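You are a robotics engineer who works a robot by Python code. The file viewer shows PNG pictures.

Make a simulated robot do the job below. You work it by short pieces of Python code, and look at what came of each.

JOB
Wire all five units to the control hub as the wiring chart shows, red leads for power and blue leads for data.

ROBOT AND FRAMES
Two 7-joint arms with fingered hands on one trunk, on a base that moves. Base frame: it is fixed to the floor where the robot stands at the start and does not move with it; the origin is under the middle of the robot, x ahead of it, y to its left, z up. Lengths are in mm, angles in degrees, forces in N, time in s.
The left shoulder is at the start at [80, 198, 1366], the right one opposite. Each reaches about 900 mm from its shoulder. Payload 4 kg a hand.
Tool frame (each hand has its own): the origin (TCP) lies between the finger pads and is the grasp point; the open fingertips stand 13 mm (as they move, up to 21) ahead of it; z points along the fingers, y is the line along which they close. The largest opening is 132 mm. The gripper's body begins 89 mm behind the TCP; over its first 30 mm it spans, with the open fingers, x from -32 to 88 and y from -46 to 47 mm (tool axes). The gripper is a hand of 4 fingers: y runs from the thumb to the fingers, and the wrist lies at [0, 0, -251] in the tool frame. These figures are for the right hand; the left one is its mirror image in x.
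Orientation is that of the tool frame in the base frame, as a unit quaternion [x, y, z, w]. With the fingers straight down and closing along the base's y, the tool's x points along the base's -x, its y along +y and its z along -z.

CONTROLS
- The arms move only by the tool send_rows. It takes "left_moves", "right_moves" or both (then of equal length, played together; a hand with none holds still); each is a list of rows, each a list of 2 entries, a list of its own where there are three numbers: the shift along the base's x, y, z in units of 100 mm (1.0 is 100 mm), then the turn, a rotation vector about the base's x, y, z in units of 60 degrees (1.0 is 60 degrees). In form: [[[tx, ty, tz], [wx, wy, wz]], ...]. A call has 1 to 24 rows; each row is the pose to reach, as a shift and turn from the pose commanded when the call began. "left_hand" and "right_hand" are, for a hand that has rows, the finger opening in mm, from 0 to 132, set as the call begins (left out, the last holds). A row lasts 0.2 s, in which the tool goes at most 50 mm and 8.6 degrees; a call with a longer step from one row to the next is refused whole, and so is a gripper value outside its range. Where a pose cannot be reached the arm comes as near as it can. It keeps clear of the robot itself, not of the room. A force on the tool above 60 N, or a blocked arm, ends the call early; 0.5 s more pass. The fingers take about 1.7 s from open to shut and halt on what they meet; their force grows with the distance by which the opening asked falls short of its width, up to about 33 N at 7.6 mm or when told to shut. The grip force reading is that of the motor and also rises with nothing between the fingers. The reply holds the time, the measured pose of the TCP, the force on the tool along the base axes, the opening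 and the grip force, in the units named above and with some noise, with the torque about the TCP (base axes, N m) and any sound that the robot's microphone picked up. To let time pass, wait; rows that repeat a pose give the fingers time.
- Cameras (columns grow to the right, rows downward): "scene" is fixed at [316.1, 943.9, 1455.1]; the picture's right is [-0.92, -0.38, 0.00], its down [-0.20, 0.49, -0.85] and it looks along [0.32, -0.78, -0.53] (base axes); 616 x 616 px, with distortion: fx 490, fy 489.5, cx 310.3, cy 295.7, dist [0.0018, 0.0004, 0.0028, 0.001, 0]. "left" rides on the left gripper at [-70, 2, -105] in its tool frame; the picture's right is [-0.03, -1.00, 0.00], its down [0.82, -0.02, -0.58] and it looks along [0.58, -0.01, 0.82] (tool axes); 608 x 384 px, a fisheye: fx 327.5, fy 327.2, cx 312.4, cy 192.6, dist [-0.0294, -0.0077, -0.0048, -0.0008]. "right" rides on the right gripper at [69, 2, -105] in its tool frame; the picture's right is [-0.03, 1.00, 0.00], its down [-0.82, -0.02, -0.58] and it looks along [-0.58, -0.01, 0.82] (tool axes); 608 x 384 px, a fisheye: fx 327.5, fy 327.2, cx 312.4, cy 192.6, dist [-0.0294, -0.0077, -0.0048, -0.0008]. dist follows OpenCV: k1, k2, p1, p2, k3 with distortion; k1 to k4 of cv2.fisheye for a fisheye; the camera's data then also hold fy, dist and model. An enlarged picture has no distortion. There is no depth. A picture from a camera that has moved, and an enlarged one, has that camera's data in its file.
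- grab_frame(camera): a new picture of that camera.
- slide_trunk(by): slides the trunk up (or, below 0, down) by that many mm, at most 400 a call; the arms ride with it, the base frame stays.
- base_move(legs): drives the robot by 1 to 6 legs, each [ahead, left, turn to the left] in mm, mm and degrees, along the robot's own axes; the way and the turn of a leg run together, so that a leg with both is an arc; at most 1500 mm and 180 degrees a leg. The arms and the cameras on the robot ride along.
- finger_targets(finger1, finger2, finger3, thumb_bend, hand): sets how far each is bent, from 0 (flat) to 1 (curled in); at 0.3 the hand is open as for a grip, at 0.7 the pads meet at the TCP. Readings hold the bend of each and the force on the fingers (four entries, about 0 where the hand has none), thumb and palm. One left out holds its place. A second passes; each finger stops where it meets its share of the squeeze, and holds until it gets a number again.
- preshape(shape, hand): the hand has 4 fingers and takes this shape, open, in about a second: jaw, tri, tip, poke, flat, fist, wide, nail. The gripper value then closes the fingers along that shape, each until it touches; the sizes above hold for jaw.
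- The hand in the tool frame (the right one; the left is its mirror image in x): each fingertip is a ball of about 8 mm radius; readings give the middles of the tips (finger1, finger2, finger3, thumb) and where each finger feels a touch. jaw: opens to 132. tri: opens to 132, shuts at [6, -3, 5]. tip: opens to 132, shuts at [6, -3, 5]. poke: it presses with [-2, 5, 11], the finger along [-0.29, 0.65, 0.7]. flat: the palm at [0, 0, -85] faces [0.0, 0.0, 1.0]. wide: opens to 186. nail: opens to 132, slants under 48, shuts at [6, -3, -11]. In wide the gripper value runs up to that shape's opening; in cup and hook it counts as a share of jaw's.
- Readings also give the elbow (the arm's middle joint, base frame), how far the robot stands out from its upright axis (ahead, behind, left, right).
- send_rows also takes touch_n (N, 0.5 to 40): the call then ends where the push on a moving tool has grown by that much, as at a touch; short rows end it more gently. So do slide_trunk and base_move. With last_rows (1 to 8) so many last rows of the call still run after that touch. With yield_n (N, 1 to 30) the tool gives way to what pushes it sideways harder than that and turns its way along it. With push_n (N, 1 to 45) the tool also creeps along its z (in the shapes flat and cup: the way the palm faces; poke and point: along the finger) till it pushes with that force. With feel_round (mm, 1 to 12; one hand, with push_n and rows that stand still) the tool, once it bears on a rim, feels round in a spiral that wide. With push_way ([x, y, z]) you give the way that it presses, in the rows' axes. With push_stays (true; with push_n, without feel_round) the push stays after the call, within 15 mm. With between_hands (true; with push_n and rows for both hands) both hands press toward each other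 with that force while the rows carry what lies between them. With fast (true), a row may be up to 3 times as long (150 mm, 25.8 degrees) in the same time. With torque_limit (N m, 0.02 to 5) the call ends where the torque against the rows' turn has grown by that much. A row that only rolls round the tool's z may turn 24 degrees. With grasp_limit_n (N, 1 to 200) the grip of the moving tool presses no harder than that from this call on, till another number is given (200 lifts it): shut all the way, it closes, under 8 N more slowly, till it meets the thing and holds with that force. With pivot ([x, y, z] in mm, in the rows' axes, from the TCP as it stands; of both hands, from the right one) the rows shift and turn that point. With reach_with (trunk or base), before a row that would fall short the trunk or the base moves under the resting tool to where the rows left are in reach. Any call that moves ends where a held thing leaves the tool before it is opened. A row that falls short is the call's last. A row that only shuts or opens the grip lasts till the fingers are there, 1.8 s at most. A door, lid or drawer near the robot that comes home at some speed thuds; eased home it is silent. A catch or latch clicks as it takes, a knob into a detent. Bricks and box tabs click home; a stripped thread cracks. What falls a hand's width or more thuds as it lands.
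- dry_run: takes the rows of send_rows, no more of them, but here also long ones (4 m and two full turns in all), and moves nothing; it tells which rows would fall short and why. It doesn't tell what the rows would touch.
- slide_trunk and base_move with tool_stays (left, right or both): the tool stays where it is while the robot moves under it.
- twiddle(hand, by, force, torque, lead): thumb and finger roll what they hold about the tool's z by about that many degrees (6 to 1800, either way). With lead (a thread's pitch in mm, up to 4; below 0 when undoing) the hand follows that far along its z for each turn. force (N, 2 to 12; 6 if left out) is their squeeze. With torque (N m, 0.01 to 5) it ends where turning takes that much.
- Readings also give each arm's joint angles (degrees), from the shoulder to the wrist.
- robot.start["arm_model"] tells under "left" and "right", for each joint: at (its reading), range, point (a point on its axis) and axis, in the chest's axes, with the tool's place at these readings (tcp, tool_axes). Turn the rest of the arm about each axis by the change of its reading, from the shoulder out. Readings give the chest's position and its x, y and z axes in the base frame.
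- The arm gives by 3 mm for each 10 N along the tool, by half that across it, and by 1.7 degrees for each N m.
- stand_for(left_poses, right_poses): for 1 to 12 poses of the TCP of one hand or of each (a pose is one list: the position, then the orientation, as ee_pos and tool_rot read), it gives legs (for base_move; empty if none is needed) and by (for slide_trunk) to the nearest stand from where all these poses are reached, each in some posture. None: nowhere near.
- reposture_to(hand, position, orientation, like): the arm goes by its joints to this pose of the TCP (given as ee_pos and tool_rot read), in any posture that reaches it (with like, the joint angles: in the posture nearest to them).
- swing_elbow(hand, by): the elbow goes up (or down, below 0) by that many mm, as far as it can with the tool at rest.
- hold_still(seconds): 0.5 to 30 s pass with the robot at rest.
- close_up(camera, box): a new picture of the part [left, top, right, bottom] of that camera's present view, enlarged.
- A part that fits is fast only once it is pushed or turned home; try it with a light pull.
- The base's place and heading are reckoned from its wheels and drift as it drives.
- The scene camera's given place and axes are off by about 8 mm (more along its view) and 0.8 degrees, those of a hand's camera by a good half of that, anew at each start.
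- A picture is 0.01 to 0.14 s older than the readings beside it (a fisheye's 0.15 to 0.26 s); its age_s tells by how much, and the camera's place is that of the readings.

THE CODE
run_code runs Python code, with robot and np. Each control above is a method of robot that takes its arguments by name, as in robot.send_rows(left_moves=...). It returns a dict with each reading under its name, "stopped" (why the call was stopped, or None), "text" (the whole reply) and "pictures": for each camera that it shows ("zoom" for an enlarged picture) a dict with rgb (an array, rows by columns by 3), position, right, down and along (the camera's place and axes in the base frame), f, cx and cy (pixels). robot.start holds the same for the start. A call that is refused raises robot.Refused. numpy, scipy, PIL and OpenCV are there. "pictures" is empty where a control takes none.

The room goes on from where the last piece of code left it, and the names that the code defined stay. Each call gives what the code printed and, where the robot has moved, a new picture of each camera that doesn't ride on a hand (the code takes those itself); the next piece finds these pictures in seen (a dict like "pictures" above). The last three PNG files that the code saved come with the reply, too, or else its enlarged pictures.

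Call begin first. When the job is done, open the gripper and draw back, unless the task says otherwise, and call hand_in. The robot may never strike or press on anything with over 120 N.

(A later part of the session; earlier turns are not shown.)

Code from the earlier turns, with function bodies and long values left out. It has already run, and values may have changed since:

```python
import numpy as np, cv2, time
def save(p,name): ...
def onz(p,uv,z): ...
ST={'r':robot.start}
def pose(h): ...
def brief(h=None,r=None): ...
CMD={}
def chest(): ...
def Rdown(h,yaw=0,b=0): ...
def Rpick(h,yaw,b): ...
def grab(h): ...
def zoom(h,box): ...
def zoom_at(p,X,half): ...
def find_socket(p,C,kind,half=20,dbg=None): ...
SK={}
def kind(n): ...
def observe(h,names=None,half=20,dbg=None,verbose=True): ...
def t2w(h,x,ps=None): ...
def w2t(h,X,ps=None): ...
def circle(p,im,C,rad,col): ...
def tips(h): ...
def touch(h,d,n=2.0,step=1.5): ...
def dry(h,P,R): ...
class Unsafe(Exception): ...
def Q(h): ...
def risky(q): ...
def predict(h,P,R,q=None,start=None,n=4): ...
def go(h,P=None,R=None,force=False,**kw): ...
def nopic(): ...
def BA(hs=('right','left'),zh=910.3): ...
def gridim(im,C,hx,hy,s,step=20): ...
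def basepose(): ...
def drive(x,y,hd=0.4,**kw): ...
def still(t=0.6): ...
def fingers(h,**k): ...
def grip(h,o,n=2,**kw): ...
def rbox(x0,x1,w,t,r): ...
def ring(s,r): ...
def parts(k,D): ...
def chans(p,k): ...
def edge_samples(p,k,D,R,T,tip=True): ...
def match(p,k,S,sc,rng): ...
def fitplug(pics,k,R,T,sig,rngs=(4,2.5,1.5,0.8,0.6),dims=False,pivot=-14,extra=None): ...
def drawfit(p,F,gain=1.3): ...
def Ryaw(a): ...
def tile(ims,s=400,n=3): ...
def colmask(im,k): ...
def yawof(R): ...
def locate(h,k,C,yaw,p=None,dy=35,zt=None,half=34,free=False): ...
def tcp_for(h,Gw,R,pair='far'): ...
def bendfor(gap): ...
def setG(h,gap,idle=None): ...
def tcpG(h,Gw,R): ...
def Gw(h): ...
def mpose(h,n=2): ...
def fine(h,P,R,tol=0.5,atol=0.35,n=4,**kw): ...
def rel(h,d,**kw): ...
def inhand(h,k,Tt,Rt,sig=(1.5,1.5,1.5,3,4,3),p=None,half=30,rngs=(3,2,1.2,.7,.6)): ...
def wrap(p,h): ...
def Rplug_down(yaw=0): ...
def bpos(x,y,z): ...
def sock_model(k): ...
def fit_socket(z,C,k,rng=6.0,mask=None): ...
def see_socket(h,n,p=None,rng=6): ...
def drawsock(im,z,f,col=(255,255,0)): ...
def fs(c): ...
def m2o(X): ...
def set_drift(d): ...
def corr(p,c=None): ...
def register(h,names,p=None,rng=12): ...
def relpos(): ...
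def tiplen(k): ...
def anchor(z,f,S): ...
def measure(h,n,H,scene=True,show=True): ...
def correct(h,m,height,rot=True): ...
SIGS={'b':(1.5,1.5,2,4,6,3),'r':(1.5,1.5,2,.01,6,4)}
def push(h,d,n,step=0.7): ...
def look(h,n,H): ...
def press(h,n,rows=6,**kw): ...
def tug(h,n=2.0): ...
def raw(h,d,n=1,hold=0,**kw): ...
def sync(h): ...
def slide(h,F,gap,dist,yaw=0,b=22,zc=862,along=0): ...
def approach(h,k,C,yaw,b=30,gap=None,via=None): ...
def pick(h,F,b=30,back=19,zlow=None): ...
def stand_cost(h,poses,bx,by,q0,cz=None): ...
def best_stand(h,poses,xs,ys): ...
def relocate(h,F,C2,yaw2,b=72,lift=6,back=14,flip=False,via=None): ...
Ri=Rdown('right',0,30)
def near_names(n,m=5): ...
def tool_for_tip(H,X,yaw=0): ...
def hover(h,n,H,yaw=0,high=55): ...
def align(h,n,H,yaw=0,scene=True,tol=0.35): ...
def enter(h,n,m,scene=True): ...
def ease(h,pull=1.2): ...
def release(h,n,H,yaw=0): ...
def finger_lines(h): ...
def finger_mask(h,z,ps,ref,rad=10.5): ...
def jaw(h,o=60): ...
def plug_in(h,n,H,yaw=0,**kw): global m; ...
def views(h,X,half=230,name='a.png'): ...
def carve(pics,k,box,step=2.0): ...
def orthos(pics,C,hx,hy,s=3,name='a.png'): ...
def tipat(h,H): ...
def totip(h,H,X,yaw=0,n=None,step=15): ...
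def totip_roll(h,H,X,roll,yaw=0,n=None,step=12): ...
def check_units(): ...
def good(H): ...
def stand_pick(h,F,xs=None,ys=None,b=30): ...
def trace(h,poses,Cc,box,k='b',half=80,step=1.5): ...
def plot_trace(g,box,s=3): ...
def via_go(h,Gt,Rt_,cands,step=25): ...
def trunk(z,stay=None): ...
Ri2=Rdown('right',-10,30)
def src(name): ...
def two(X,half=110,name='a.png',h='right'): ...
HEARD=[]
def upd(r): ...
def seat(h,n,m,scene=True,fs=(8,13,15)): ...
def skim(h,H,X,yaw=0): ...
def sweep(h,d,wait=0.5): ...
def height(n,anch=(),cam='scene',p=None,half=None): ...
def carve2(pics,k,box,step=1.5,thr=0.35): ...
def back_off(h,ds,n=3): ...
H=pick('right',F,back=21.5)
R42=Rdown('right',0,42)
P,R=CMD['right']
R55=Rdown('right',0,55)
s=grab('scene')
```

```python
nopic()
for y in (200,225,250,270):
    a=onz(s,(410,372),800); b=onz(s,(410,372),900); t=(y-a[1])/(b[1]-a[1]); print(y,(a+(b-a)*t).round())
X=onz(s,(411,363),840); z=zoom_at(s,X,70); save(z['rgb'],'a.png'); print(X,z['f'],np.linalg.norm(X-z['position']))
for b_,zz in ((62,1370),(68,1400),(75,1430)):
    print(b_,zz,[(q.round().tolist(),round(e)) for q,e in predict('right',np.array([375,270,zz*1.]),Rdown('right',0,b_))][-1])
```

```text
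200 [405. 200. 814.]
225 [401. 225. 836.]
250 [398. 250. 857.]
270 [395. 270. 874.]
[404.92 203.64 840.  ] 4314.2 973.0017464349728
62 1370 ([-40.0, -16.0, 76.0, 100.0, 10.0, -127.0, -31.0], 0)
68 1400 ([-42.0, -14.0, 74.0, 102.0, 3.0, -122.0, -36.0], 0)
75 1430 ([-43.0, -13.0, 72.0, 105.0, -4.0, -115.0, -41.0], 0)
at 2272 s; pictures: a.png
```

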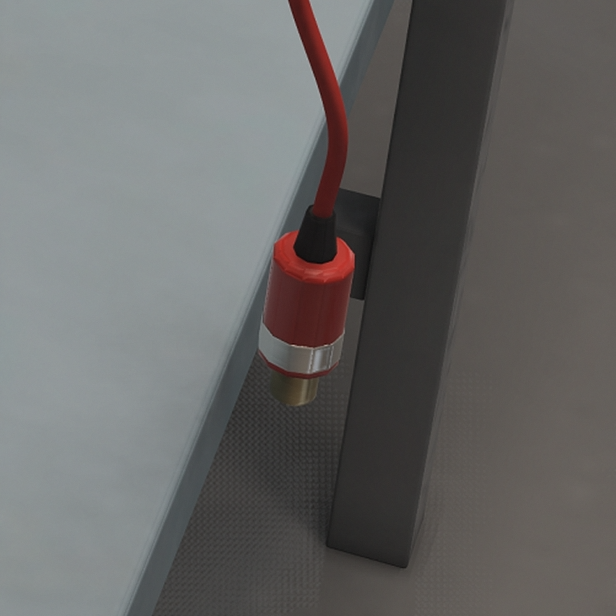

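```python
nopic()
sync('right'); go('right',[365,270,1345],Rdown('right',0,58),step=8)
drive(35,340); still(2.5)
sync('right'); P,R=CMD['right']; print(P)
s=grab('scene'); z0=zoom_at(s,np.array([550,310,950.]),220)['rgb']
go('right',[P[0],P[1]-5,1295],R55,step=6); still(0.5)
go('right',[P[0],P[1]-65,1250],Rdown('right',0,50),step=6); still(0.8)
s=grab('scene'); z1=zoom_at(s,np.array([550,310,950.]),220)['rgb']
save(np.hstack([z0,z1]),'a.png'); brief('right')
```

```text
base [27.8, 337.9, 0.6] None
[ 522.5  308.7 1344.1]
right t 2285.7 pos [521.5, 243.5, 1249.7] z [0.77, -0.004, -0.639] y [0.002, 1.0, -0.004] F [-0.7, 0.4, -0.3] T [0.02, -0.02, 0.04] open 190.3 gf 11.2 ff [0.0, 11.0, 11.1, 0.1, 0.0, 0.1] J [-25.1, -32.1, 70.1, 109.0, 23.1, -123.1, -33.6] stop None
at 2286 s; pictures: scene, a.png
```

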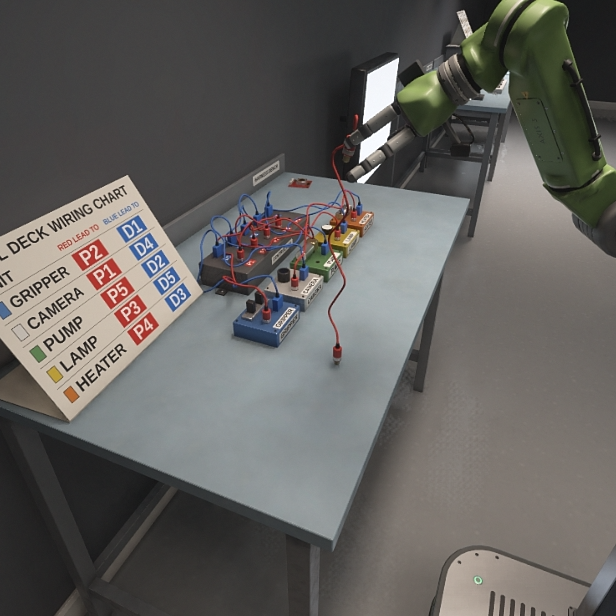

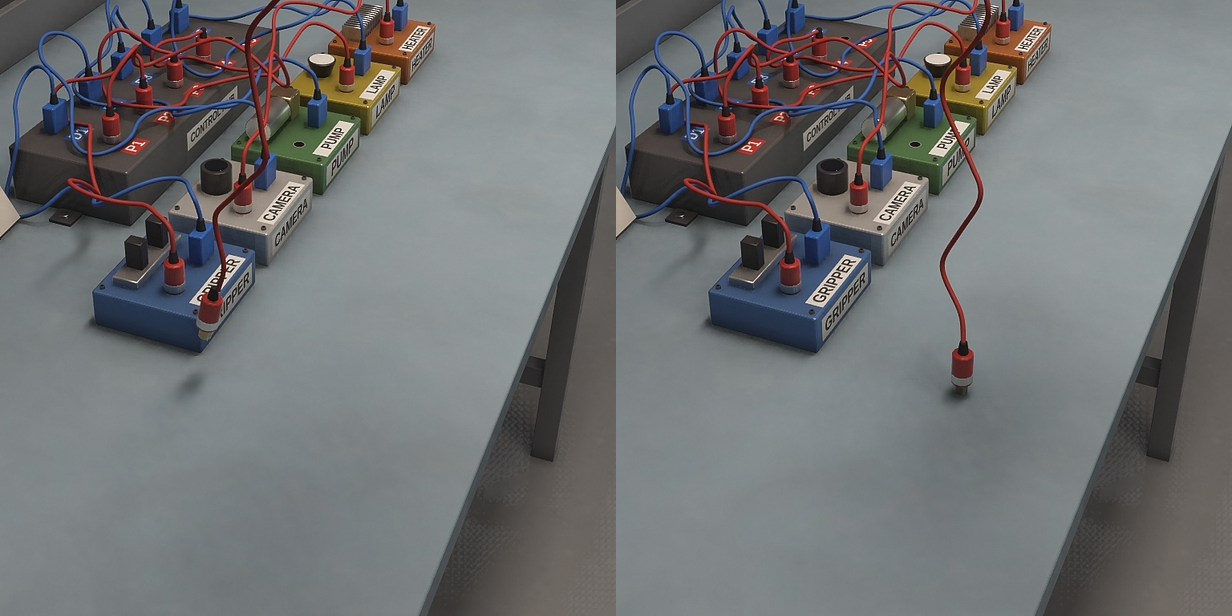

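```python
nopic()
drive(30,290); sync('right'); P,R=CMD['right']
go('right',[530,P[1]-25,1215],Rdown('right',0,46),step=6); still(0.5)
s=grab('scene'); z0=zoom_at(s,np.array([550,230,950.]),220)['rgb']
drive(30,215); sync('right'); P,R=CMD['right']
go('right',[535,P[1],1160],R42,step=8); still(0.8)
s=grab('scene'); z1=zoom_at(s,np.array([550,230,950.]),220)['rgb']
save(np.hstack([z0,z1]),'a.png'); brief('right')
```

```text
base [33.3, 289.7, 0.2] None
base [30.9, 209.6, 0.2] None
right t 2296.4 pos [536.6, 90.2, 1160.3] z [0.67, 0.006, -0.742] y [-0.002, 1.0, 0.006] F [-0.2, 0.6, -0.1] T [0.04, 0.03, -0.03] open 190.3 gf 11.1 ff [0.1, 11.0, 11.1, 0.1, 0.1, 0.0] J [-15.3, -33.0, 63.0, 104.7, 28.0, -114.6, -41.0] stop None
at 2296 s; pictures: scene, a.png
```

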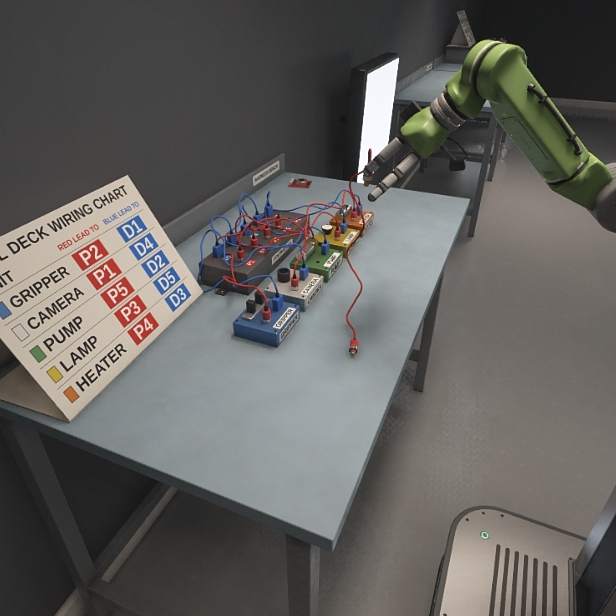

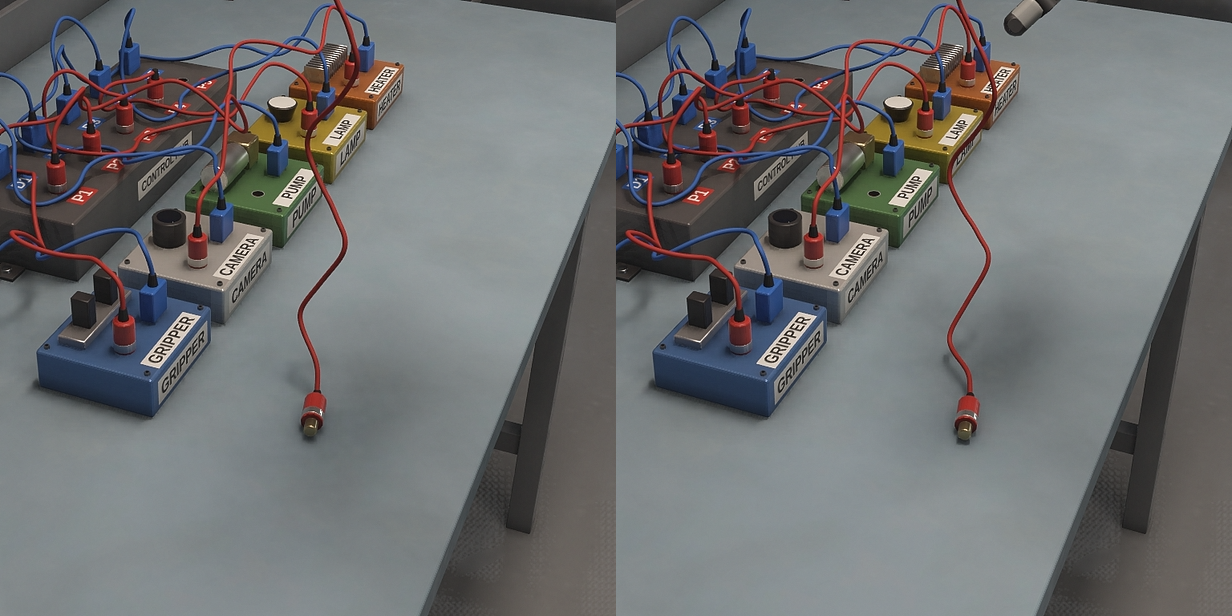

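```python
nopic()
drive(30,130); sync('right'); P,R=CMD['right']
go('right',[560,-20,1110],Rdown('right',0,36),step=10)
drive(40,60); trunk(1380); sync('right')
go('right',tcpG('right',[600,-90,1040],Ri2),Ri2,step=10)
p=two([600,60,930],280); H=inhand('right','r',H['Tt'],H['Rt'],sig=SIGS['r'],p=p); brief('right')
s=grab('scene'); F=locate('scene','r',(512,215),100,s,dy=45,half=100)
```

```text
base [30.4, 128.0, -0.1] None
base [42.4, 61.7, -0.1] None
chest [45.5, 63.8, 1381.4] None
inhand G@ [-21.   -0.4   0.1] b 36.7 side 2.6 dx [ 0.3  0.1  0.4  0.  -7.  -1.7  0. ] fit 105 111 0.03
right t 2305.6 pos [583.0, -86.0, 1036.5] z [0.491, -0.09, -0.867] y [0.176, 0.984, -0.002] F [0.5, 0.8, -0.3] T [-0.02, -0.02, -0.01] open 190.3 gf 11.1 ff [0.0, 11.0, 11.1, 0.1, 0.1, 0.0] J [-12.1, -22.7, 60.1, 86.0, 28.1, -117.0, -32.4] stop None
Traceback (most recent call last):
  File "code238", line 7, in <module>
    s=grab('scene'); F=locate('scene','r',(512,215),100,s,dy=45,half=100)
                       ~~~~~~^^^^^^^^^^^^^^^^^^^^^^^^^^^^^^^^^^^^^^^^^^^^
TypeError: 'NoneType' object does not support item assignment
at 2306 s; pictures: scene, a.png
```

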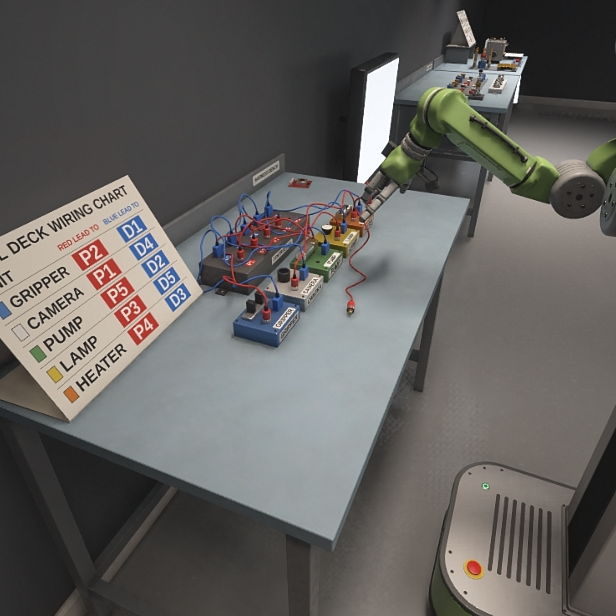

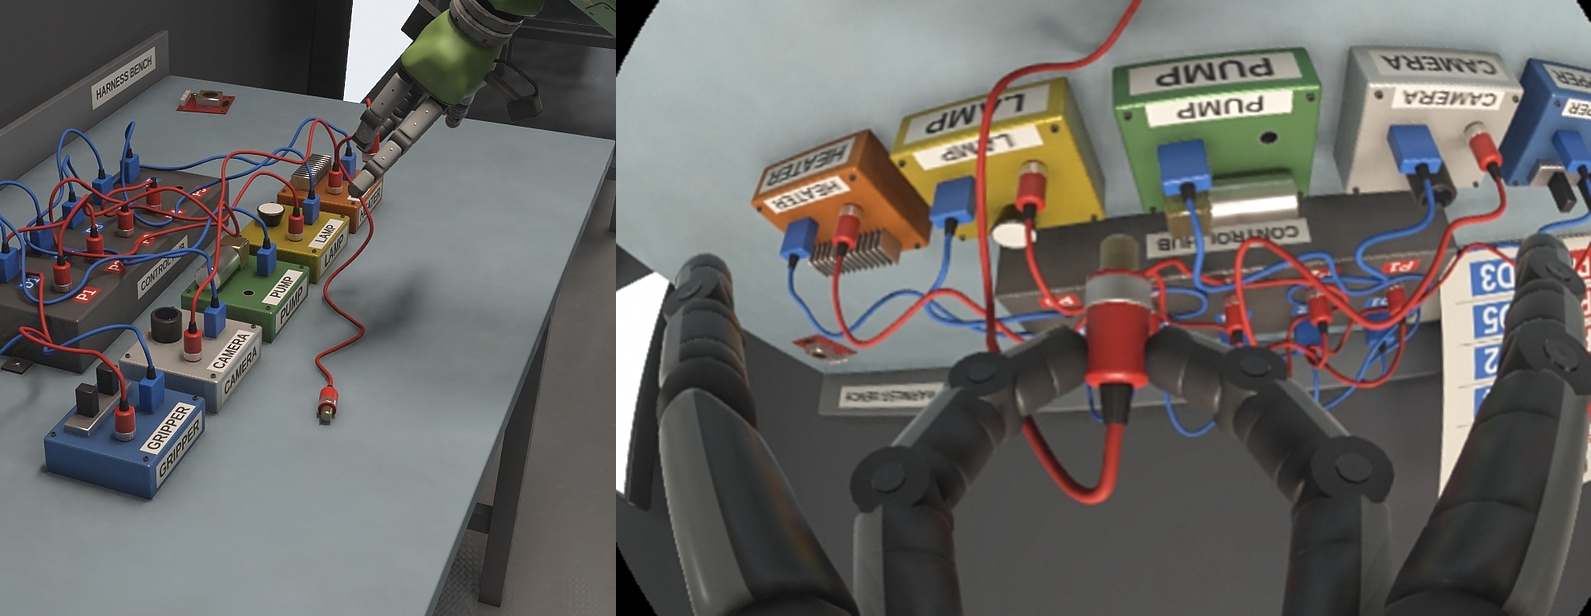

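```python
nopic()
o=best_stand('right',[tool_for_tip(H,SK['pumpP']+[0,0,dz],-10) for dz in (60,-10)],[45,80,115],[0,60,120]); print(o[:3])
sync('right'); go('right',tcpG('right',[630,-30,1020],Ri2),Ri2,step=12)
H=hover('right','pumpP',H,-10)
p=two([660,-10,920],170,'b.png'); brief('right')
```

```text
0.1 45 60 [[-21, -3, 46, 65, 7, -91, -34], [-21, -3, 42, 57, 0, -78, -35]]
0.6 80 60 [[-23, -11, 49, 71, 7, -94, -32], [-23, -11, 45, 63, 1, -80, -32]]
(np.float64(0.05700877125495695), 45, 60)
inhand G@ [-20.9  -0.4  -0. ] b 36.7 side 2.6 dx [-0.1  0.   0.2  0.   0.   0.1  0. ] fit 105 106 0.04
drift [0.75 4.67 0.31] ['pumpP'] res 0.0
right t 2310.5 pos [657.6, -16.4, 964.9] z [0.582, -0.144, -0.8] y [0.176, 0.983, -0.049] F [0.6, -0.4, -0.8] T [-0.06, -0.01, 0.01] open 190.3 gf 11.4 ff [0.0, 11.0, 11.0, 0.0, 0.0, 0.0] J [-21.7, -6.2, 44.3, 70.2, 6.8, -92.7, -32.6] stop None
at 2310 s; pictures: scene, a.png, b.png
```

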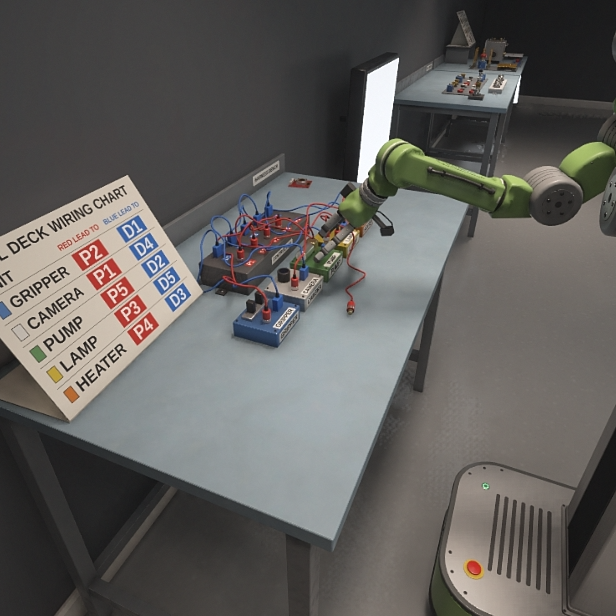

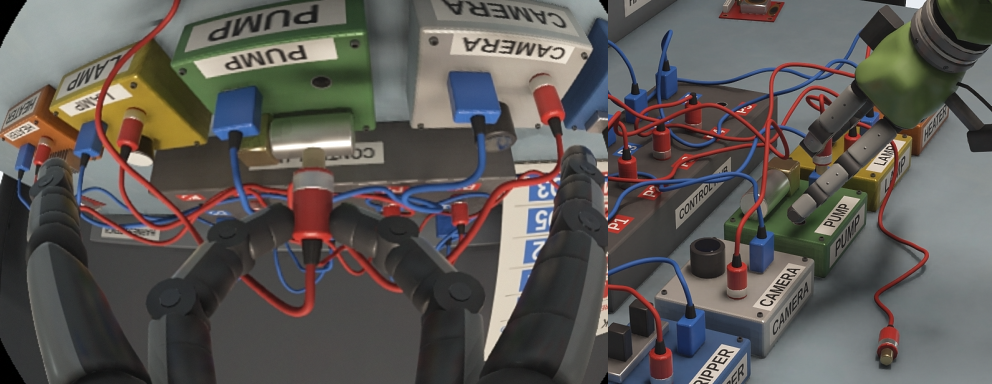

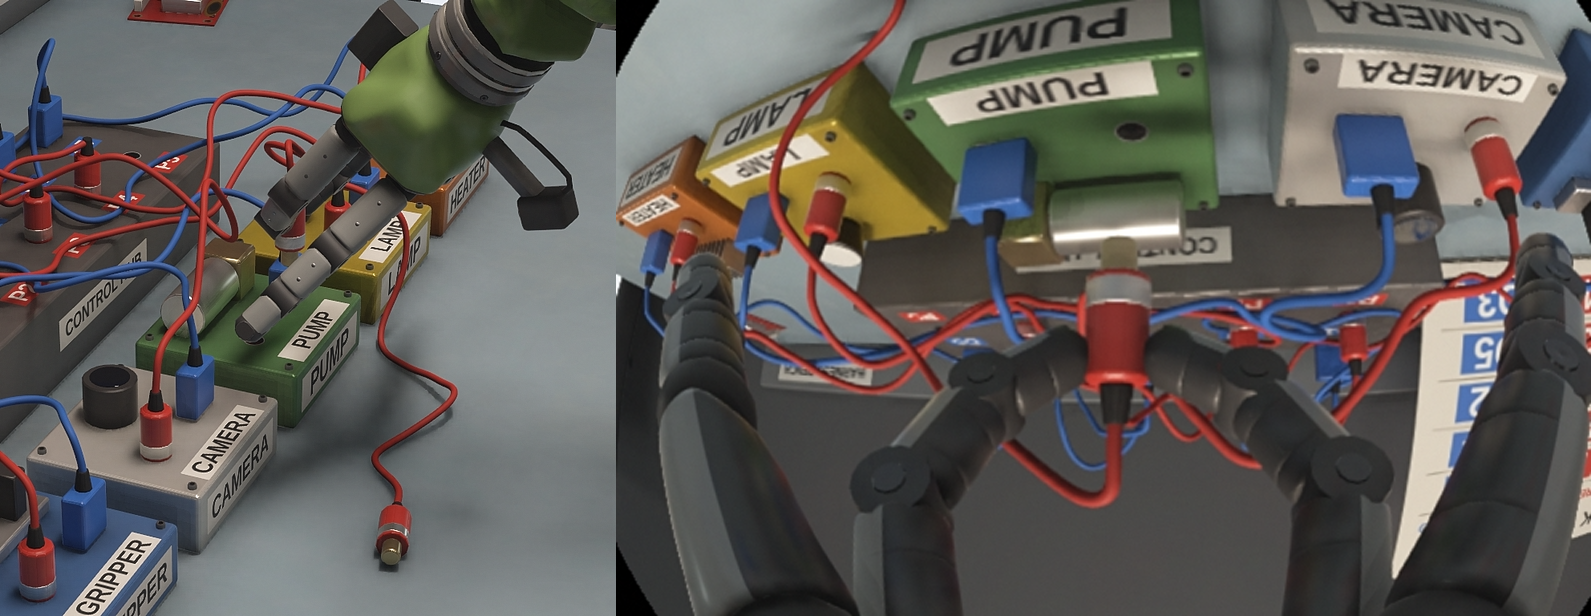

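```python
nopic()
m=align('right','pumpP',H,-10)
brief('right'); print(tips('right').round(1))
m=enter('right','pumpP',m)
print(tips('right').round(1))
```

```text
tip [2.3, -1.4, 8.7] tilt [-0.3, 0.9, 0.0] sock 48 edges [118, 92] slide 0.2
tip [0.8, 0.1, 5.1] tilt [0.7, 0.5, 0.0] sock 48 edges [112, 92] slide -0.4
tip [0.1, -0.5, 4.8] tilt [0.6, 0.3, 0.0] sock 47 edges [112, 93] slide -0.1
tip [0.6, -0.3, 3.4] tilt [0.7, 0.1, 0.0] sock 40 edges [114, 92] slide 0.3
tip [-0.4, 1.1, 5.2] tilt [0.6, 0.3, 0.0] sock 48 edges [112, 88] slide -2.0
tip [-0.3, -0.1, 3.8] tilt [0.6, -0.1, 0.0] sock 40 edges [113, 87] slide -0.8
right t 2320.5 pos [678.3, -18.5, 915.6] z [0.592, -0.132, -0.795] y [0.173, 0.984, -0.034] F [-0.1, 0.2, 0.1] T [0.01, 0.01, 0.02] open 190.3 gf 11.2 ff [0.0, 11.0, 11.0, 0.0, 0.1, 0.0] J [-20.2, -1.6, 37.4, 63.9, 2.3, -80.9, -34.9] stop None
[[ 674.3   88.   910.3]
 [ 696.4   -8.4  923.6]
 [ 692.8  -35.6  923.8]
 [ 639.7 -115.1  917.8]]
down False [0.4, 0.4, 1.8]
press 3 None [-0.5  0.8 -0.2] [-1.5, 0.7, 2.7] [0.0, 11.9, 11.0, 0.1] []
tip [0.3, -0.1, -2.8] tilt [1.7, -0.9, 0.0] sock 31 edges [110, 86] slide -1.8
[[ 674.4   87.7  902.2]
 [ 696.2   -8.7  915.8]
 [ 692.5  -35.9  916. ]
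 [ 639.2 -115.4  909.9]]
at 2325 s; pictures: scene, a.png
```

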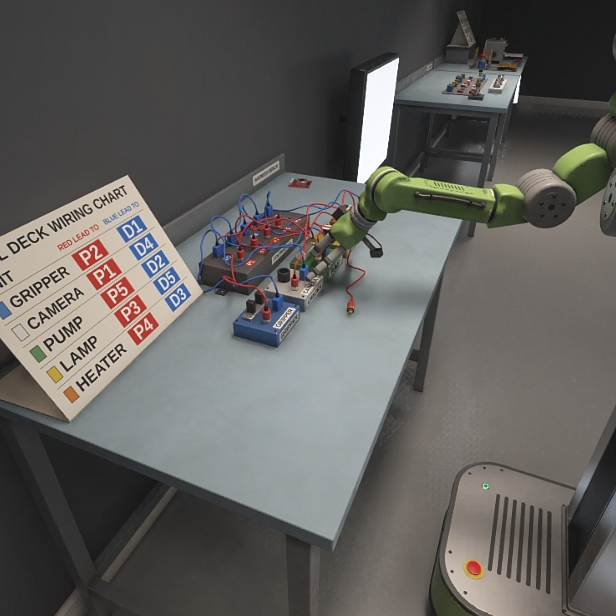

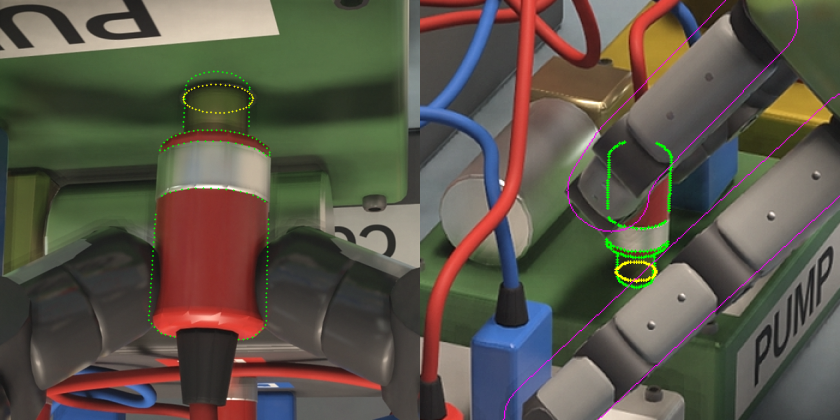

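```python
nopic()
u=np.array([np.sin(np.radians(10)),np.cos(np.radians(10)),0])
Gp=Gw('right'); p0=pose('right')[0]
r=upd(robot.send_rows(right_moves=[[[0,0,0],(u*1.2/60).tolist()],[[0,0,0],(u*2.4/60).tolist()]],pivot=(Gp-p0).tolist())); CMD.pop('right',None)
m=measure('right','pumpP',m['H'],True); print(tips('right').round(1), ST['r']['right_wrist_force'])
H=seat('right','pumpP',m); print(tips('right').round(1))
```

```text
tip [0.4, -0.2, -3.0] tilt [1.1, -1.5, 0.0] sock 31 edges [111, 81] slide -0.5
[[ 672.8   88.6  904.2]
 [ 695.1   -7.9  916.2]
 [ 691.5  -35.1  916.5]
 [ 637.9 -114.5  912.3]] [-0.2, 0.6, 1.6]
press 8 [-0.2, -0.7, 7.3] [0.0, 12.3, 12.4, 0.0] None
tip [0.3, -0.1, -6.2] tilt [1.1, 0.2, 0.0] sock 31 edges [94, 74] slide -0.4
HEARD 2331.6 heard: snap
press 13 [0.1, -1.2, 9.6] [0.0, 12.6, 13.1, 0.1] None
home [0.6, -2.1, 10.7] [0.0, 12.1, 13.5, 0.0] None
inhand G@ [-19.2  -0.7   0.1] b 35.9 side 1.9 dx [-0.7  0.1 -0.3  0.   0.   1.3  0. ] fit 79 81 0.04
shoulder above top [-0.6 -1.5  0.2]
[[ 674.5   89.1  894.5]
 [ 695.9   -8.   907.7]
 [ 692.9  -34.6  907.4]
 [ 639.4 -113.9  902.7]]
at 2333 s; pictures: scene, a.png
```

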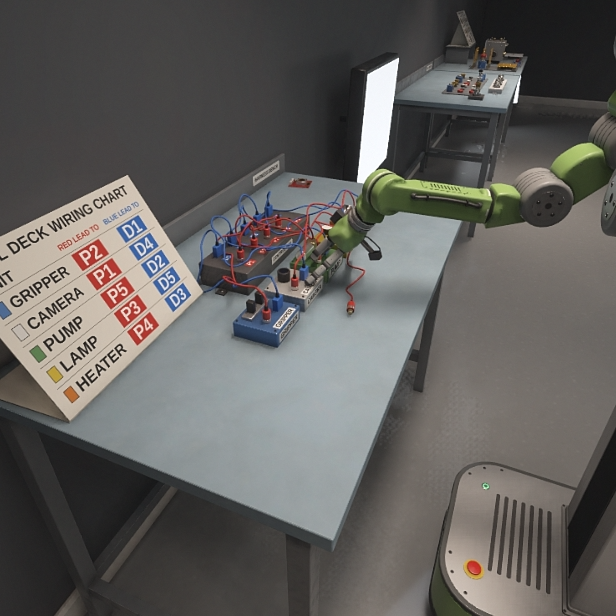

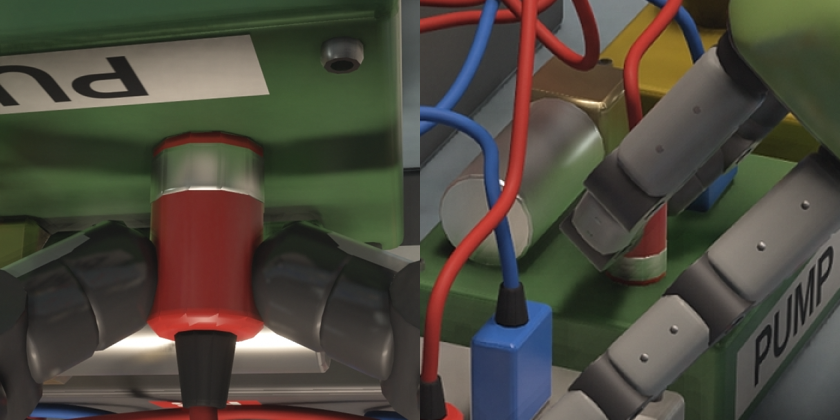

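```python
nopic()
o=ease('right')
assert o[-1][0]<-1
setG('right',30); sync('right')
back_off('right',[(-25,4,30),(-25,4,70)])
p=two([660,-40,950],200,'a.png')
back_off('right',[(-25,0,40)])
still(0.5)
im=height('pumpP'); s=grab('scene')
F=locate('scene','r',onz(s,(350,308),858)[:2],100,s,dy=45,half=100)
save(np.hstack([im,zoom_at(s,np.array([610,0,880.]),190)['rgb']]),'b.png')
o=stand_pick('right',F); print(o[:3])
```

```text
ease [(11.27, 899.6), (6.63, 897.8), (2.36, 898.8), (-1.92, 899.4)]
pumpP scene shoulder above top [ 0.01 -0.01 -0.54] tilt [-0.  -0.2 -0.2] fit 111 124 anchors []
plug r C [571.2  92.3 858.2] yaw 105.3 fit 114 124 0.09 score 0.45
1.5 120 85.27565806804996 [[0, -8, 60, 28, 100, -122, 26], [0, -1, 50, 23, 95, -115, 15]]
1.8 120 -14.724341931950036 [[-13, -3, 52, 35, 94, -108, 27], [-13, 4, 43, 27, 92, -101, 16]]
(np.float64(1.510375894558551), 120, np.float64(85.27565806804996))
at 2347 s; pictures: scene, a.png, b.png
```

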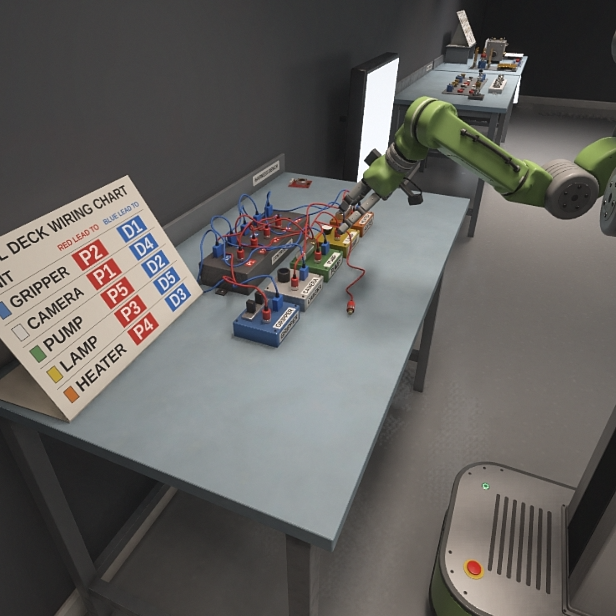

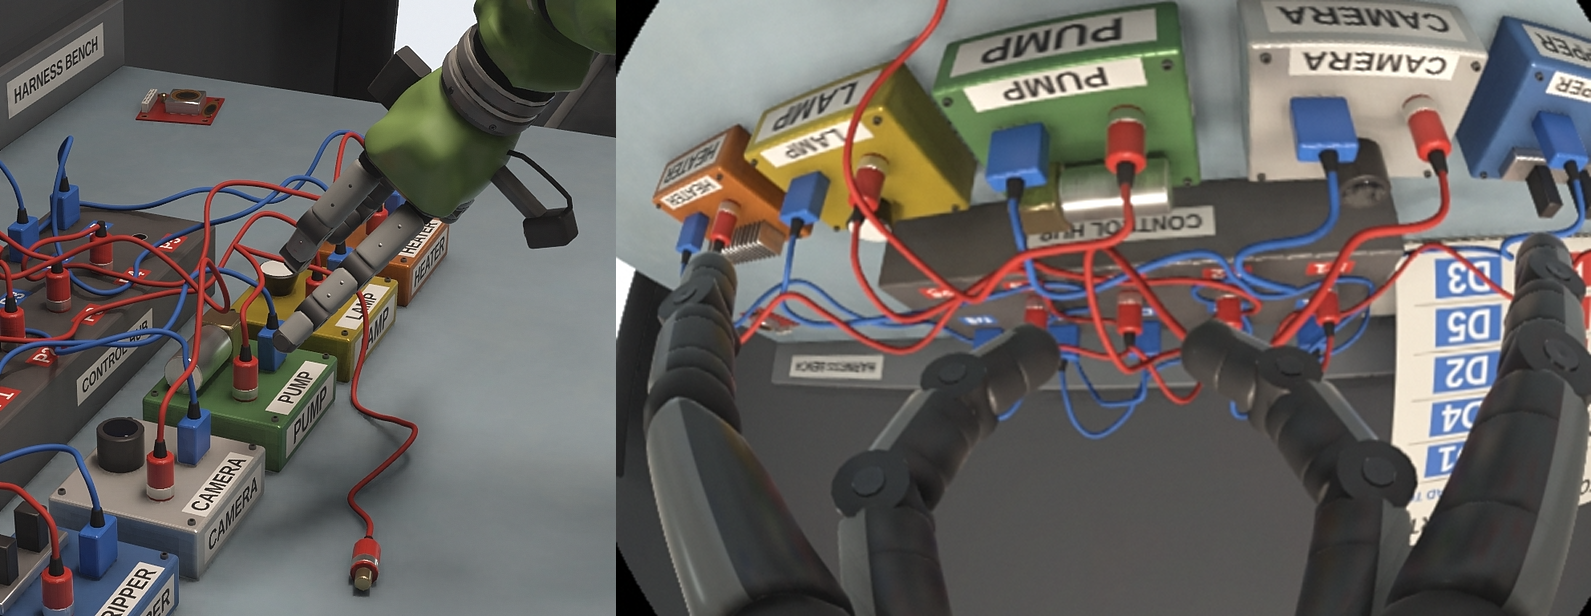

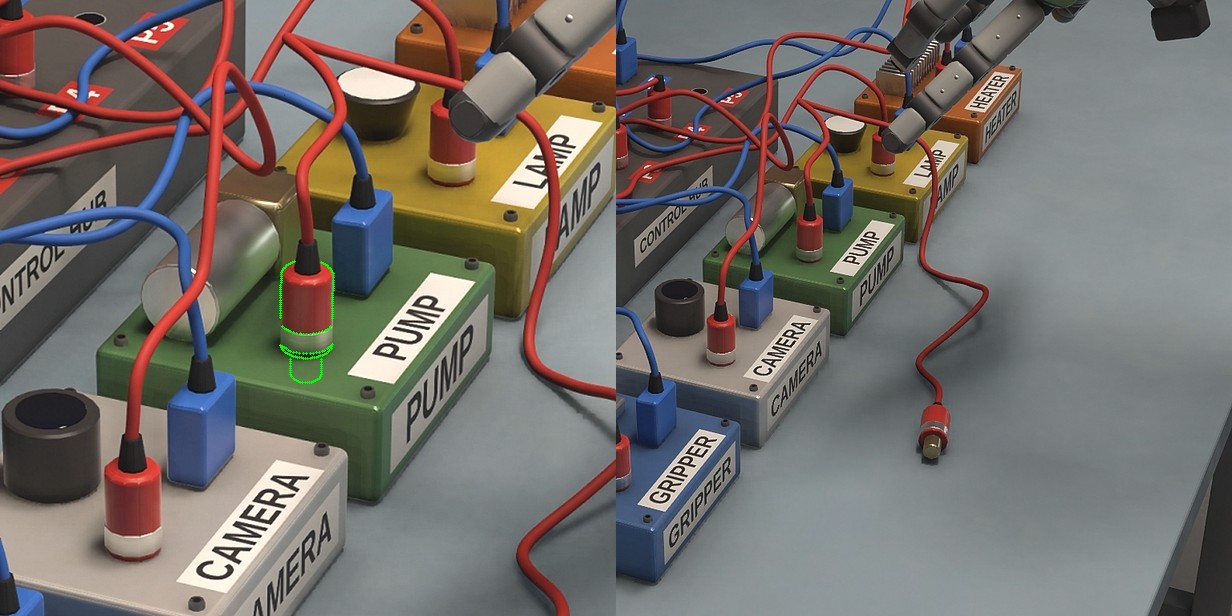

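```python
nopic()
sync('right'); go('right',tcpG('right',[560,0,1050],Ri),Ri,step=20)
drive(105,10); sync('right'); brief('right')
Rp=Rpick('right',F['yaw'],30)
via_go('right',np.r_[F['C'][:2]+[-10,-5],990],Rp,[(np.array([570,30,1050.]),Rpick('right',60,50)),(np.array([570,50,1040.]),Rpick('right',90,55))])
brief('right')
F=approach('right','r',F['C'],F['yaw'],gap=26); brief('right'); print(tips('right').round(1))
```

```text
base [109.0, 1.1, 0.0] None
right t 2351.9 pos [603.5, -54.5, 1045.7] z [0.502, 0.003, -0.865] y [-0.004, 1.0, 0.001] F [0.9, 0.3, 0.4] T [-0.02, 0.0, -0.01] open 188.8 gf 0.1 ff [0.1, 0.1, 0.0, 0.0, 0.1, 0.1] J [-24.2, -29.3, 65.1, 88.8, 28.7, -119.1, -29.8] stop None
[ 570.   30. 1050.] False 37
[ 570.   50. 1040.] True 30
right t 2358.2 pos [561.0, 92.2, 1008.4] z [-0.234, 0.835, -0.499] y [0.964, 0.267, -0.006] F [0.5, 0.1, -0.2] T [-0.02, -0.02, 0.03] open 188.8 gf 0.0 ff [0.0, 0.1, 0.0, 0.1, 0.0, 0.0] J [-9.2, -10.3, 65.3, 38.9, 101.4, -120.4, 41.6] stop None
plug r C [569.8  91.3 858.2] yaw 105.2 fit 163 166 0.05 score 0.75
right t 2360.4 pos [570.2, 91.5, 932.7] z [-0.23, 0.834, -0.502] y [0.965, 0.263, -0.005] F [1.2, -0.5, 0.9] T [0.02, -0.01, -0.03] open 188.8 gf 0.0 ff [0.0, 0.0, 0.1, 0.0, 0.1, 0.0] J [-8.8, -1.9, 51.4, 33.7, 96.2, -112.6, 27.9] stop None
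[[671.2 118.  954.6]
 [591.6  92.1 914.4]
 [550.7  82.5 914.4]
 [474.2  65.2 954.2]]
at 2360 s; pictures: scene, a.png
```

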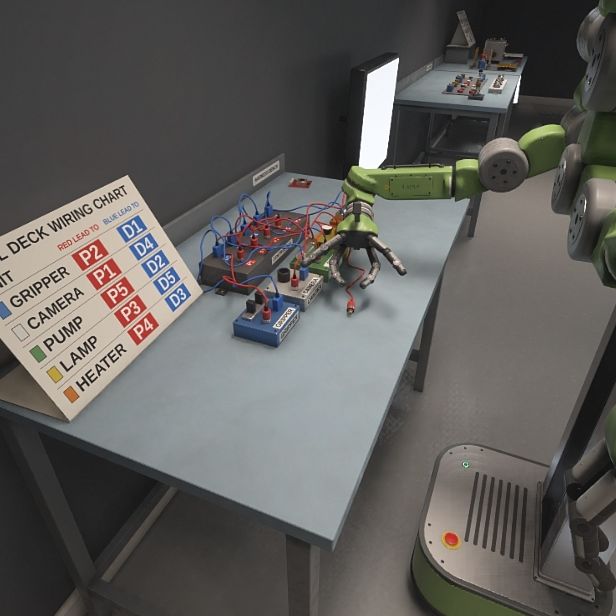

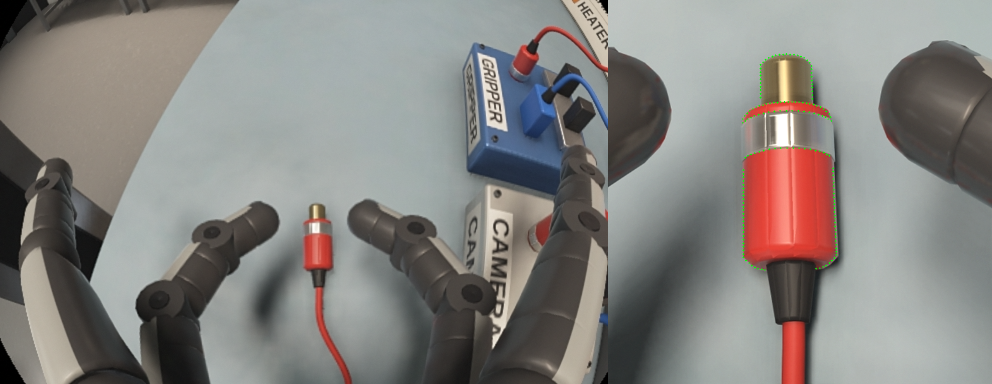

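```python
nopic()
H=pick('right',F,back=21.5)
good(H); brief('right')
```

```text
plug r C [570.2  91.3 858.2] yaw 105.1 fit 150 158 0.04 score 0.72
corr [  0.9   2.6 -17.3]
plug r C [570.6  90.8 858.4] yaw 105.2 fit 157 159 0.06 score 0.7
touched True Gz 860.0 G in plug [-20.6  -2.9   1.3] [0.0, 0.1, 0.1, 0.1]
forces [0.0, 9.8, 9.8, 0.1] [[-18.2, 12.9, 3.1], [-17.9, -14.2, 2.3]]
inhand G@ [-19.    0.1   0.1] b 29.5 side 0.5 dx [-1.6 -2.9  1.2  0.   0.  -0.8  0. ] fit 112 112 0.05
inhand G@ [-19.    0.1   0.1] b 30.1 side 0.4 dx [-0.  -0.   0.   0.  -0.5  0.   0. ] fit 112 112 0.05
right t 2371.7 pos [572.9, 89.0, 914.0] z [-0.227, 0.839, -0.494] y [0.966, 0.258, -0.004] F [0.4, -0.9, 0.4] T [-0.02, 0.03, 0.02] open 186.9 gf 9.6 ff [0.1, 9.9, 9.8, 0.1, 0.1, 0.0] J [-8.4, 0.7, 47.2, 31.8, 95.3, -110.0, 23.5] stop None
at 2372 s; pictures: scene, a.png
```

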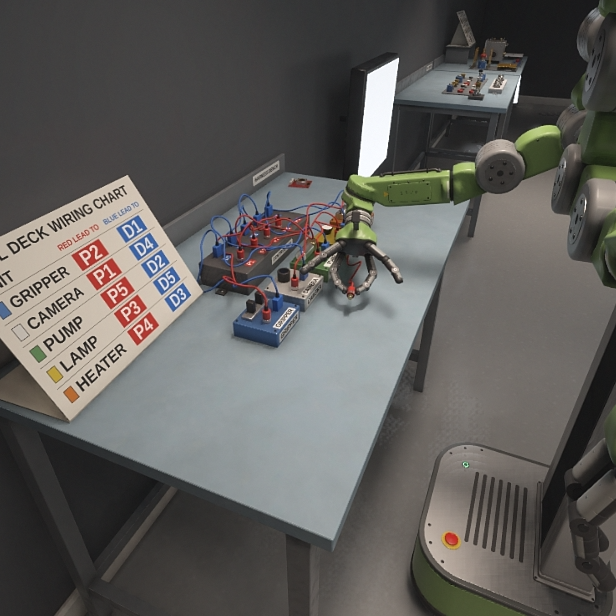

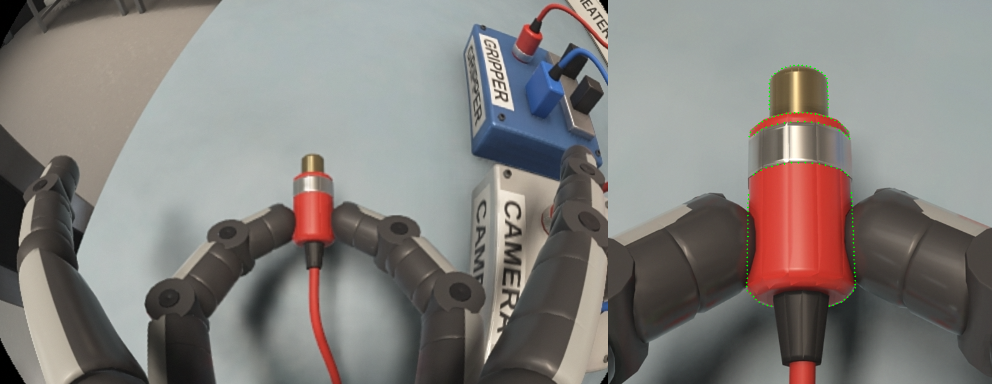

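```python
nopic()
r=fingers('right',finger2=0.86,finger3=0.86); print(r['right_finger forces'])
sync('right')
rel('right',(-15,-30,115),step=25)
via_go('right',np.array([610,-20,1075.]),Ri,[(np.array([585,20,1065.]),Rpick('right',60,45)),(np.array([585,20,1065.]),Rpick('right',90,55))])
drive(60,-10)
trunk(1450); sync('right'); brief('right')
P,R=CMD['right']; go('right',[565,P[1]-30,1180],R42,step=20)
drive(70,-150)
p=two([690,-110,1020],240); brief('right')
```

```text
[0.0, 11.3, 11.3, 0.1, 0.0, 0.1]
[ 585.   20. 1065.] False 31
[ 585.   20. 1065.] True 17
base [59.9, -4.1, 0.4] None
chest [59.4, -1.4, 1429.3] None
right t 2385.0 pos [540.3, -29.3, 1118.2] z [0.499, 0.001, -0.867] y [-0.004, 1.0, -0.001] F [0.2, 0.0, 0.1] T [-0.02, -0.02, 0.03] open 186.9 gf 11.5 ff [0.0, 11.3, 11.3, 0.0, 0.0, 0.0] J [-31.6, -17.0, 52.8, 97.6, 34.9, -135.5, -15.9] stop None
base [67.6, -149.0, -0.3] None
right t 2389.1 pos [574.8, -205.1, 1180.5] z [0.67, -0.001, -0.742] y [0.002, 1.0, 0.001] F [-0.3, 0.0, -0.2] T [0.0, 0.03, 0.02] open 186.9 gf 10.8 ff [0.1, 11.3, 11.3, 0.0, 0.0, 0.0] J [-28.1, -17.1, 51.5, 107.3, 27.1, -128.3, -26.6] stop None
at 2389 s; pictures: scene, a.png
```

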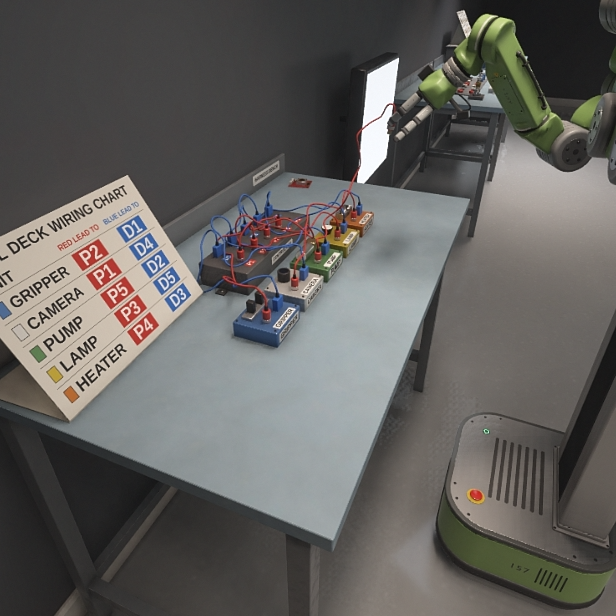

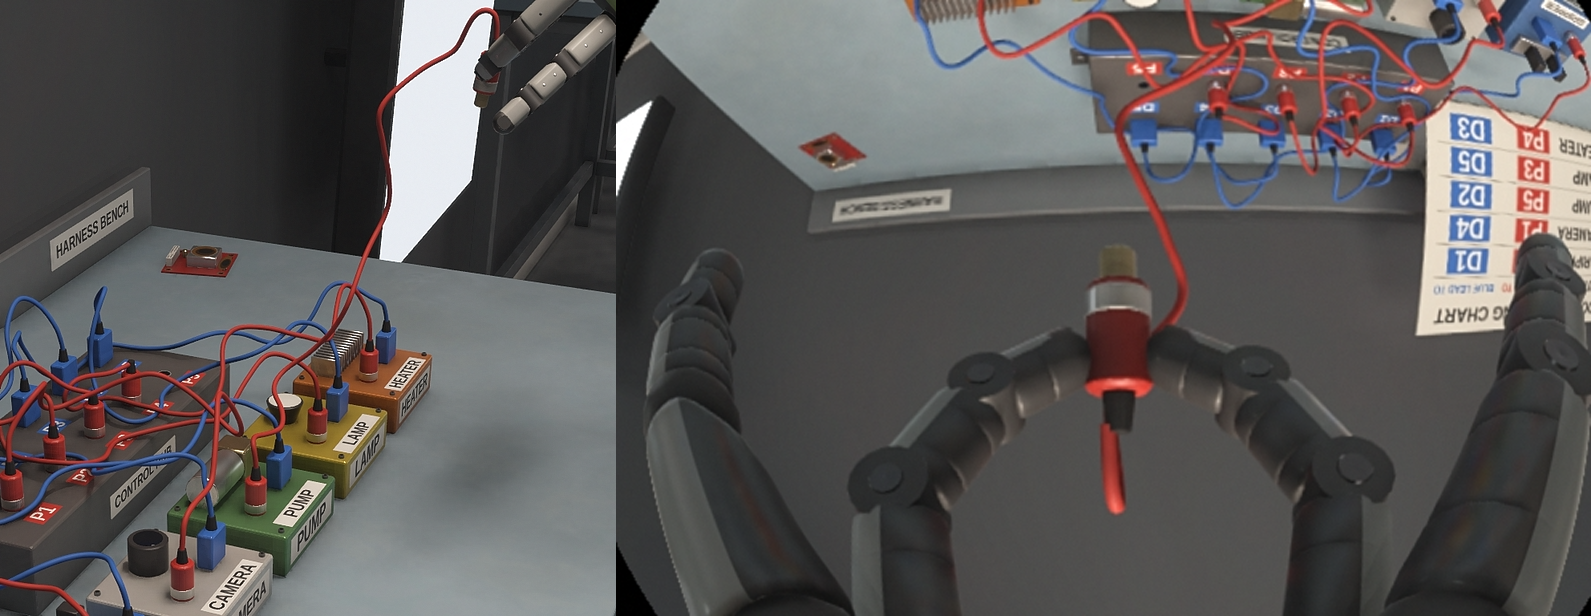

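```python
nopic()
drive(188,-165); sync('right'); brief('right')
go('right',tcpG('right',[790,-245,1140],Ri),Ri,step=20)
trunk(1345); sync('right')
go('right',tcpG('right',[830,-225,1040],Ri),Ri,step=15)
p=two([810,-150,970],200); H=inhand('right','r',H['Tt'],H['Rt'],sig=SIGS['r'],p=p)
register('right',['P5'],p,14); brief('right')
```

```text
base [184.7, -160.4, 0.2] None
right t 2391.5 pos [694.6, -217.2, 1179.7] z [0.67, 0.006, -0.742] y [-0.007, 1.0, 0.002] F [0.3, 0.3, -0.3] T [0.0, 0.02, -0.03] open 186.9 gf 11.2 ff [0.0, 11.3, 11.3, 0.0, 0.1, 0.1] J [-28.2, -17.1, 51.5, 107.2, 27.1, -128.3, -26.6] stop None
chest [189.6, -161.1, 1347.1] None
inhand G@ [-18.8   0.1  -0.3] b 32.5 side 0.5 dx [-0.3  0.   0.4  0.  -2.4 -0.   0. ] fit 113 113 0.05
drift [-0.52  6.85  0.31] ['P5'] res 0.0
right t 2397.1 pos [812.6, -222.7, 1033.9] z [0.499, 0.003, -0.867] y [0.001, 1.0, 0.004] F [0.2, -0.1, -0.3] T [0.05, 0.01, 0.01] open 186.9 gf 10.8 ff [0.0, 11.2, 11.3, 0.1, 0.0, 0.0] J [-17.6, 7.2, 42.1, 77.7, 33.0, -121.4, -33.7] stop None
at 2397 s; pictures: scene, a.png
```

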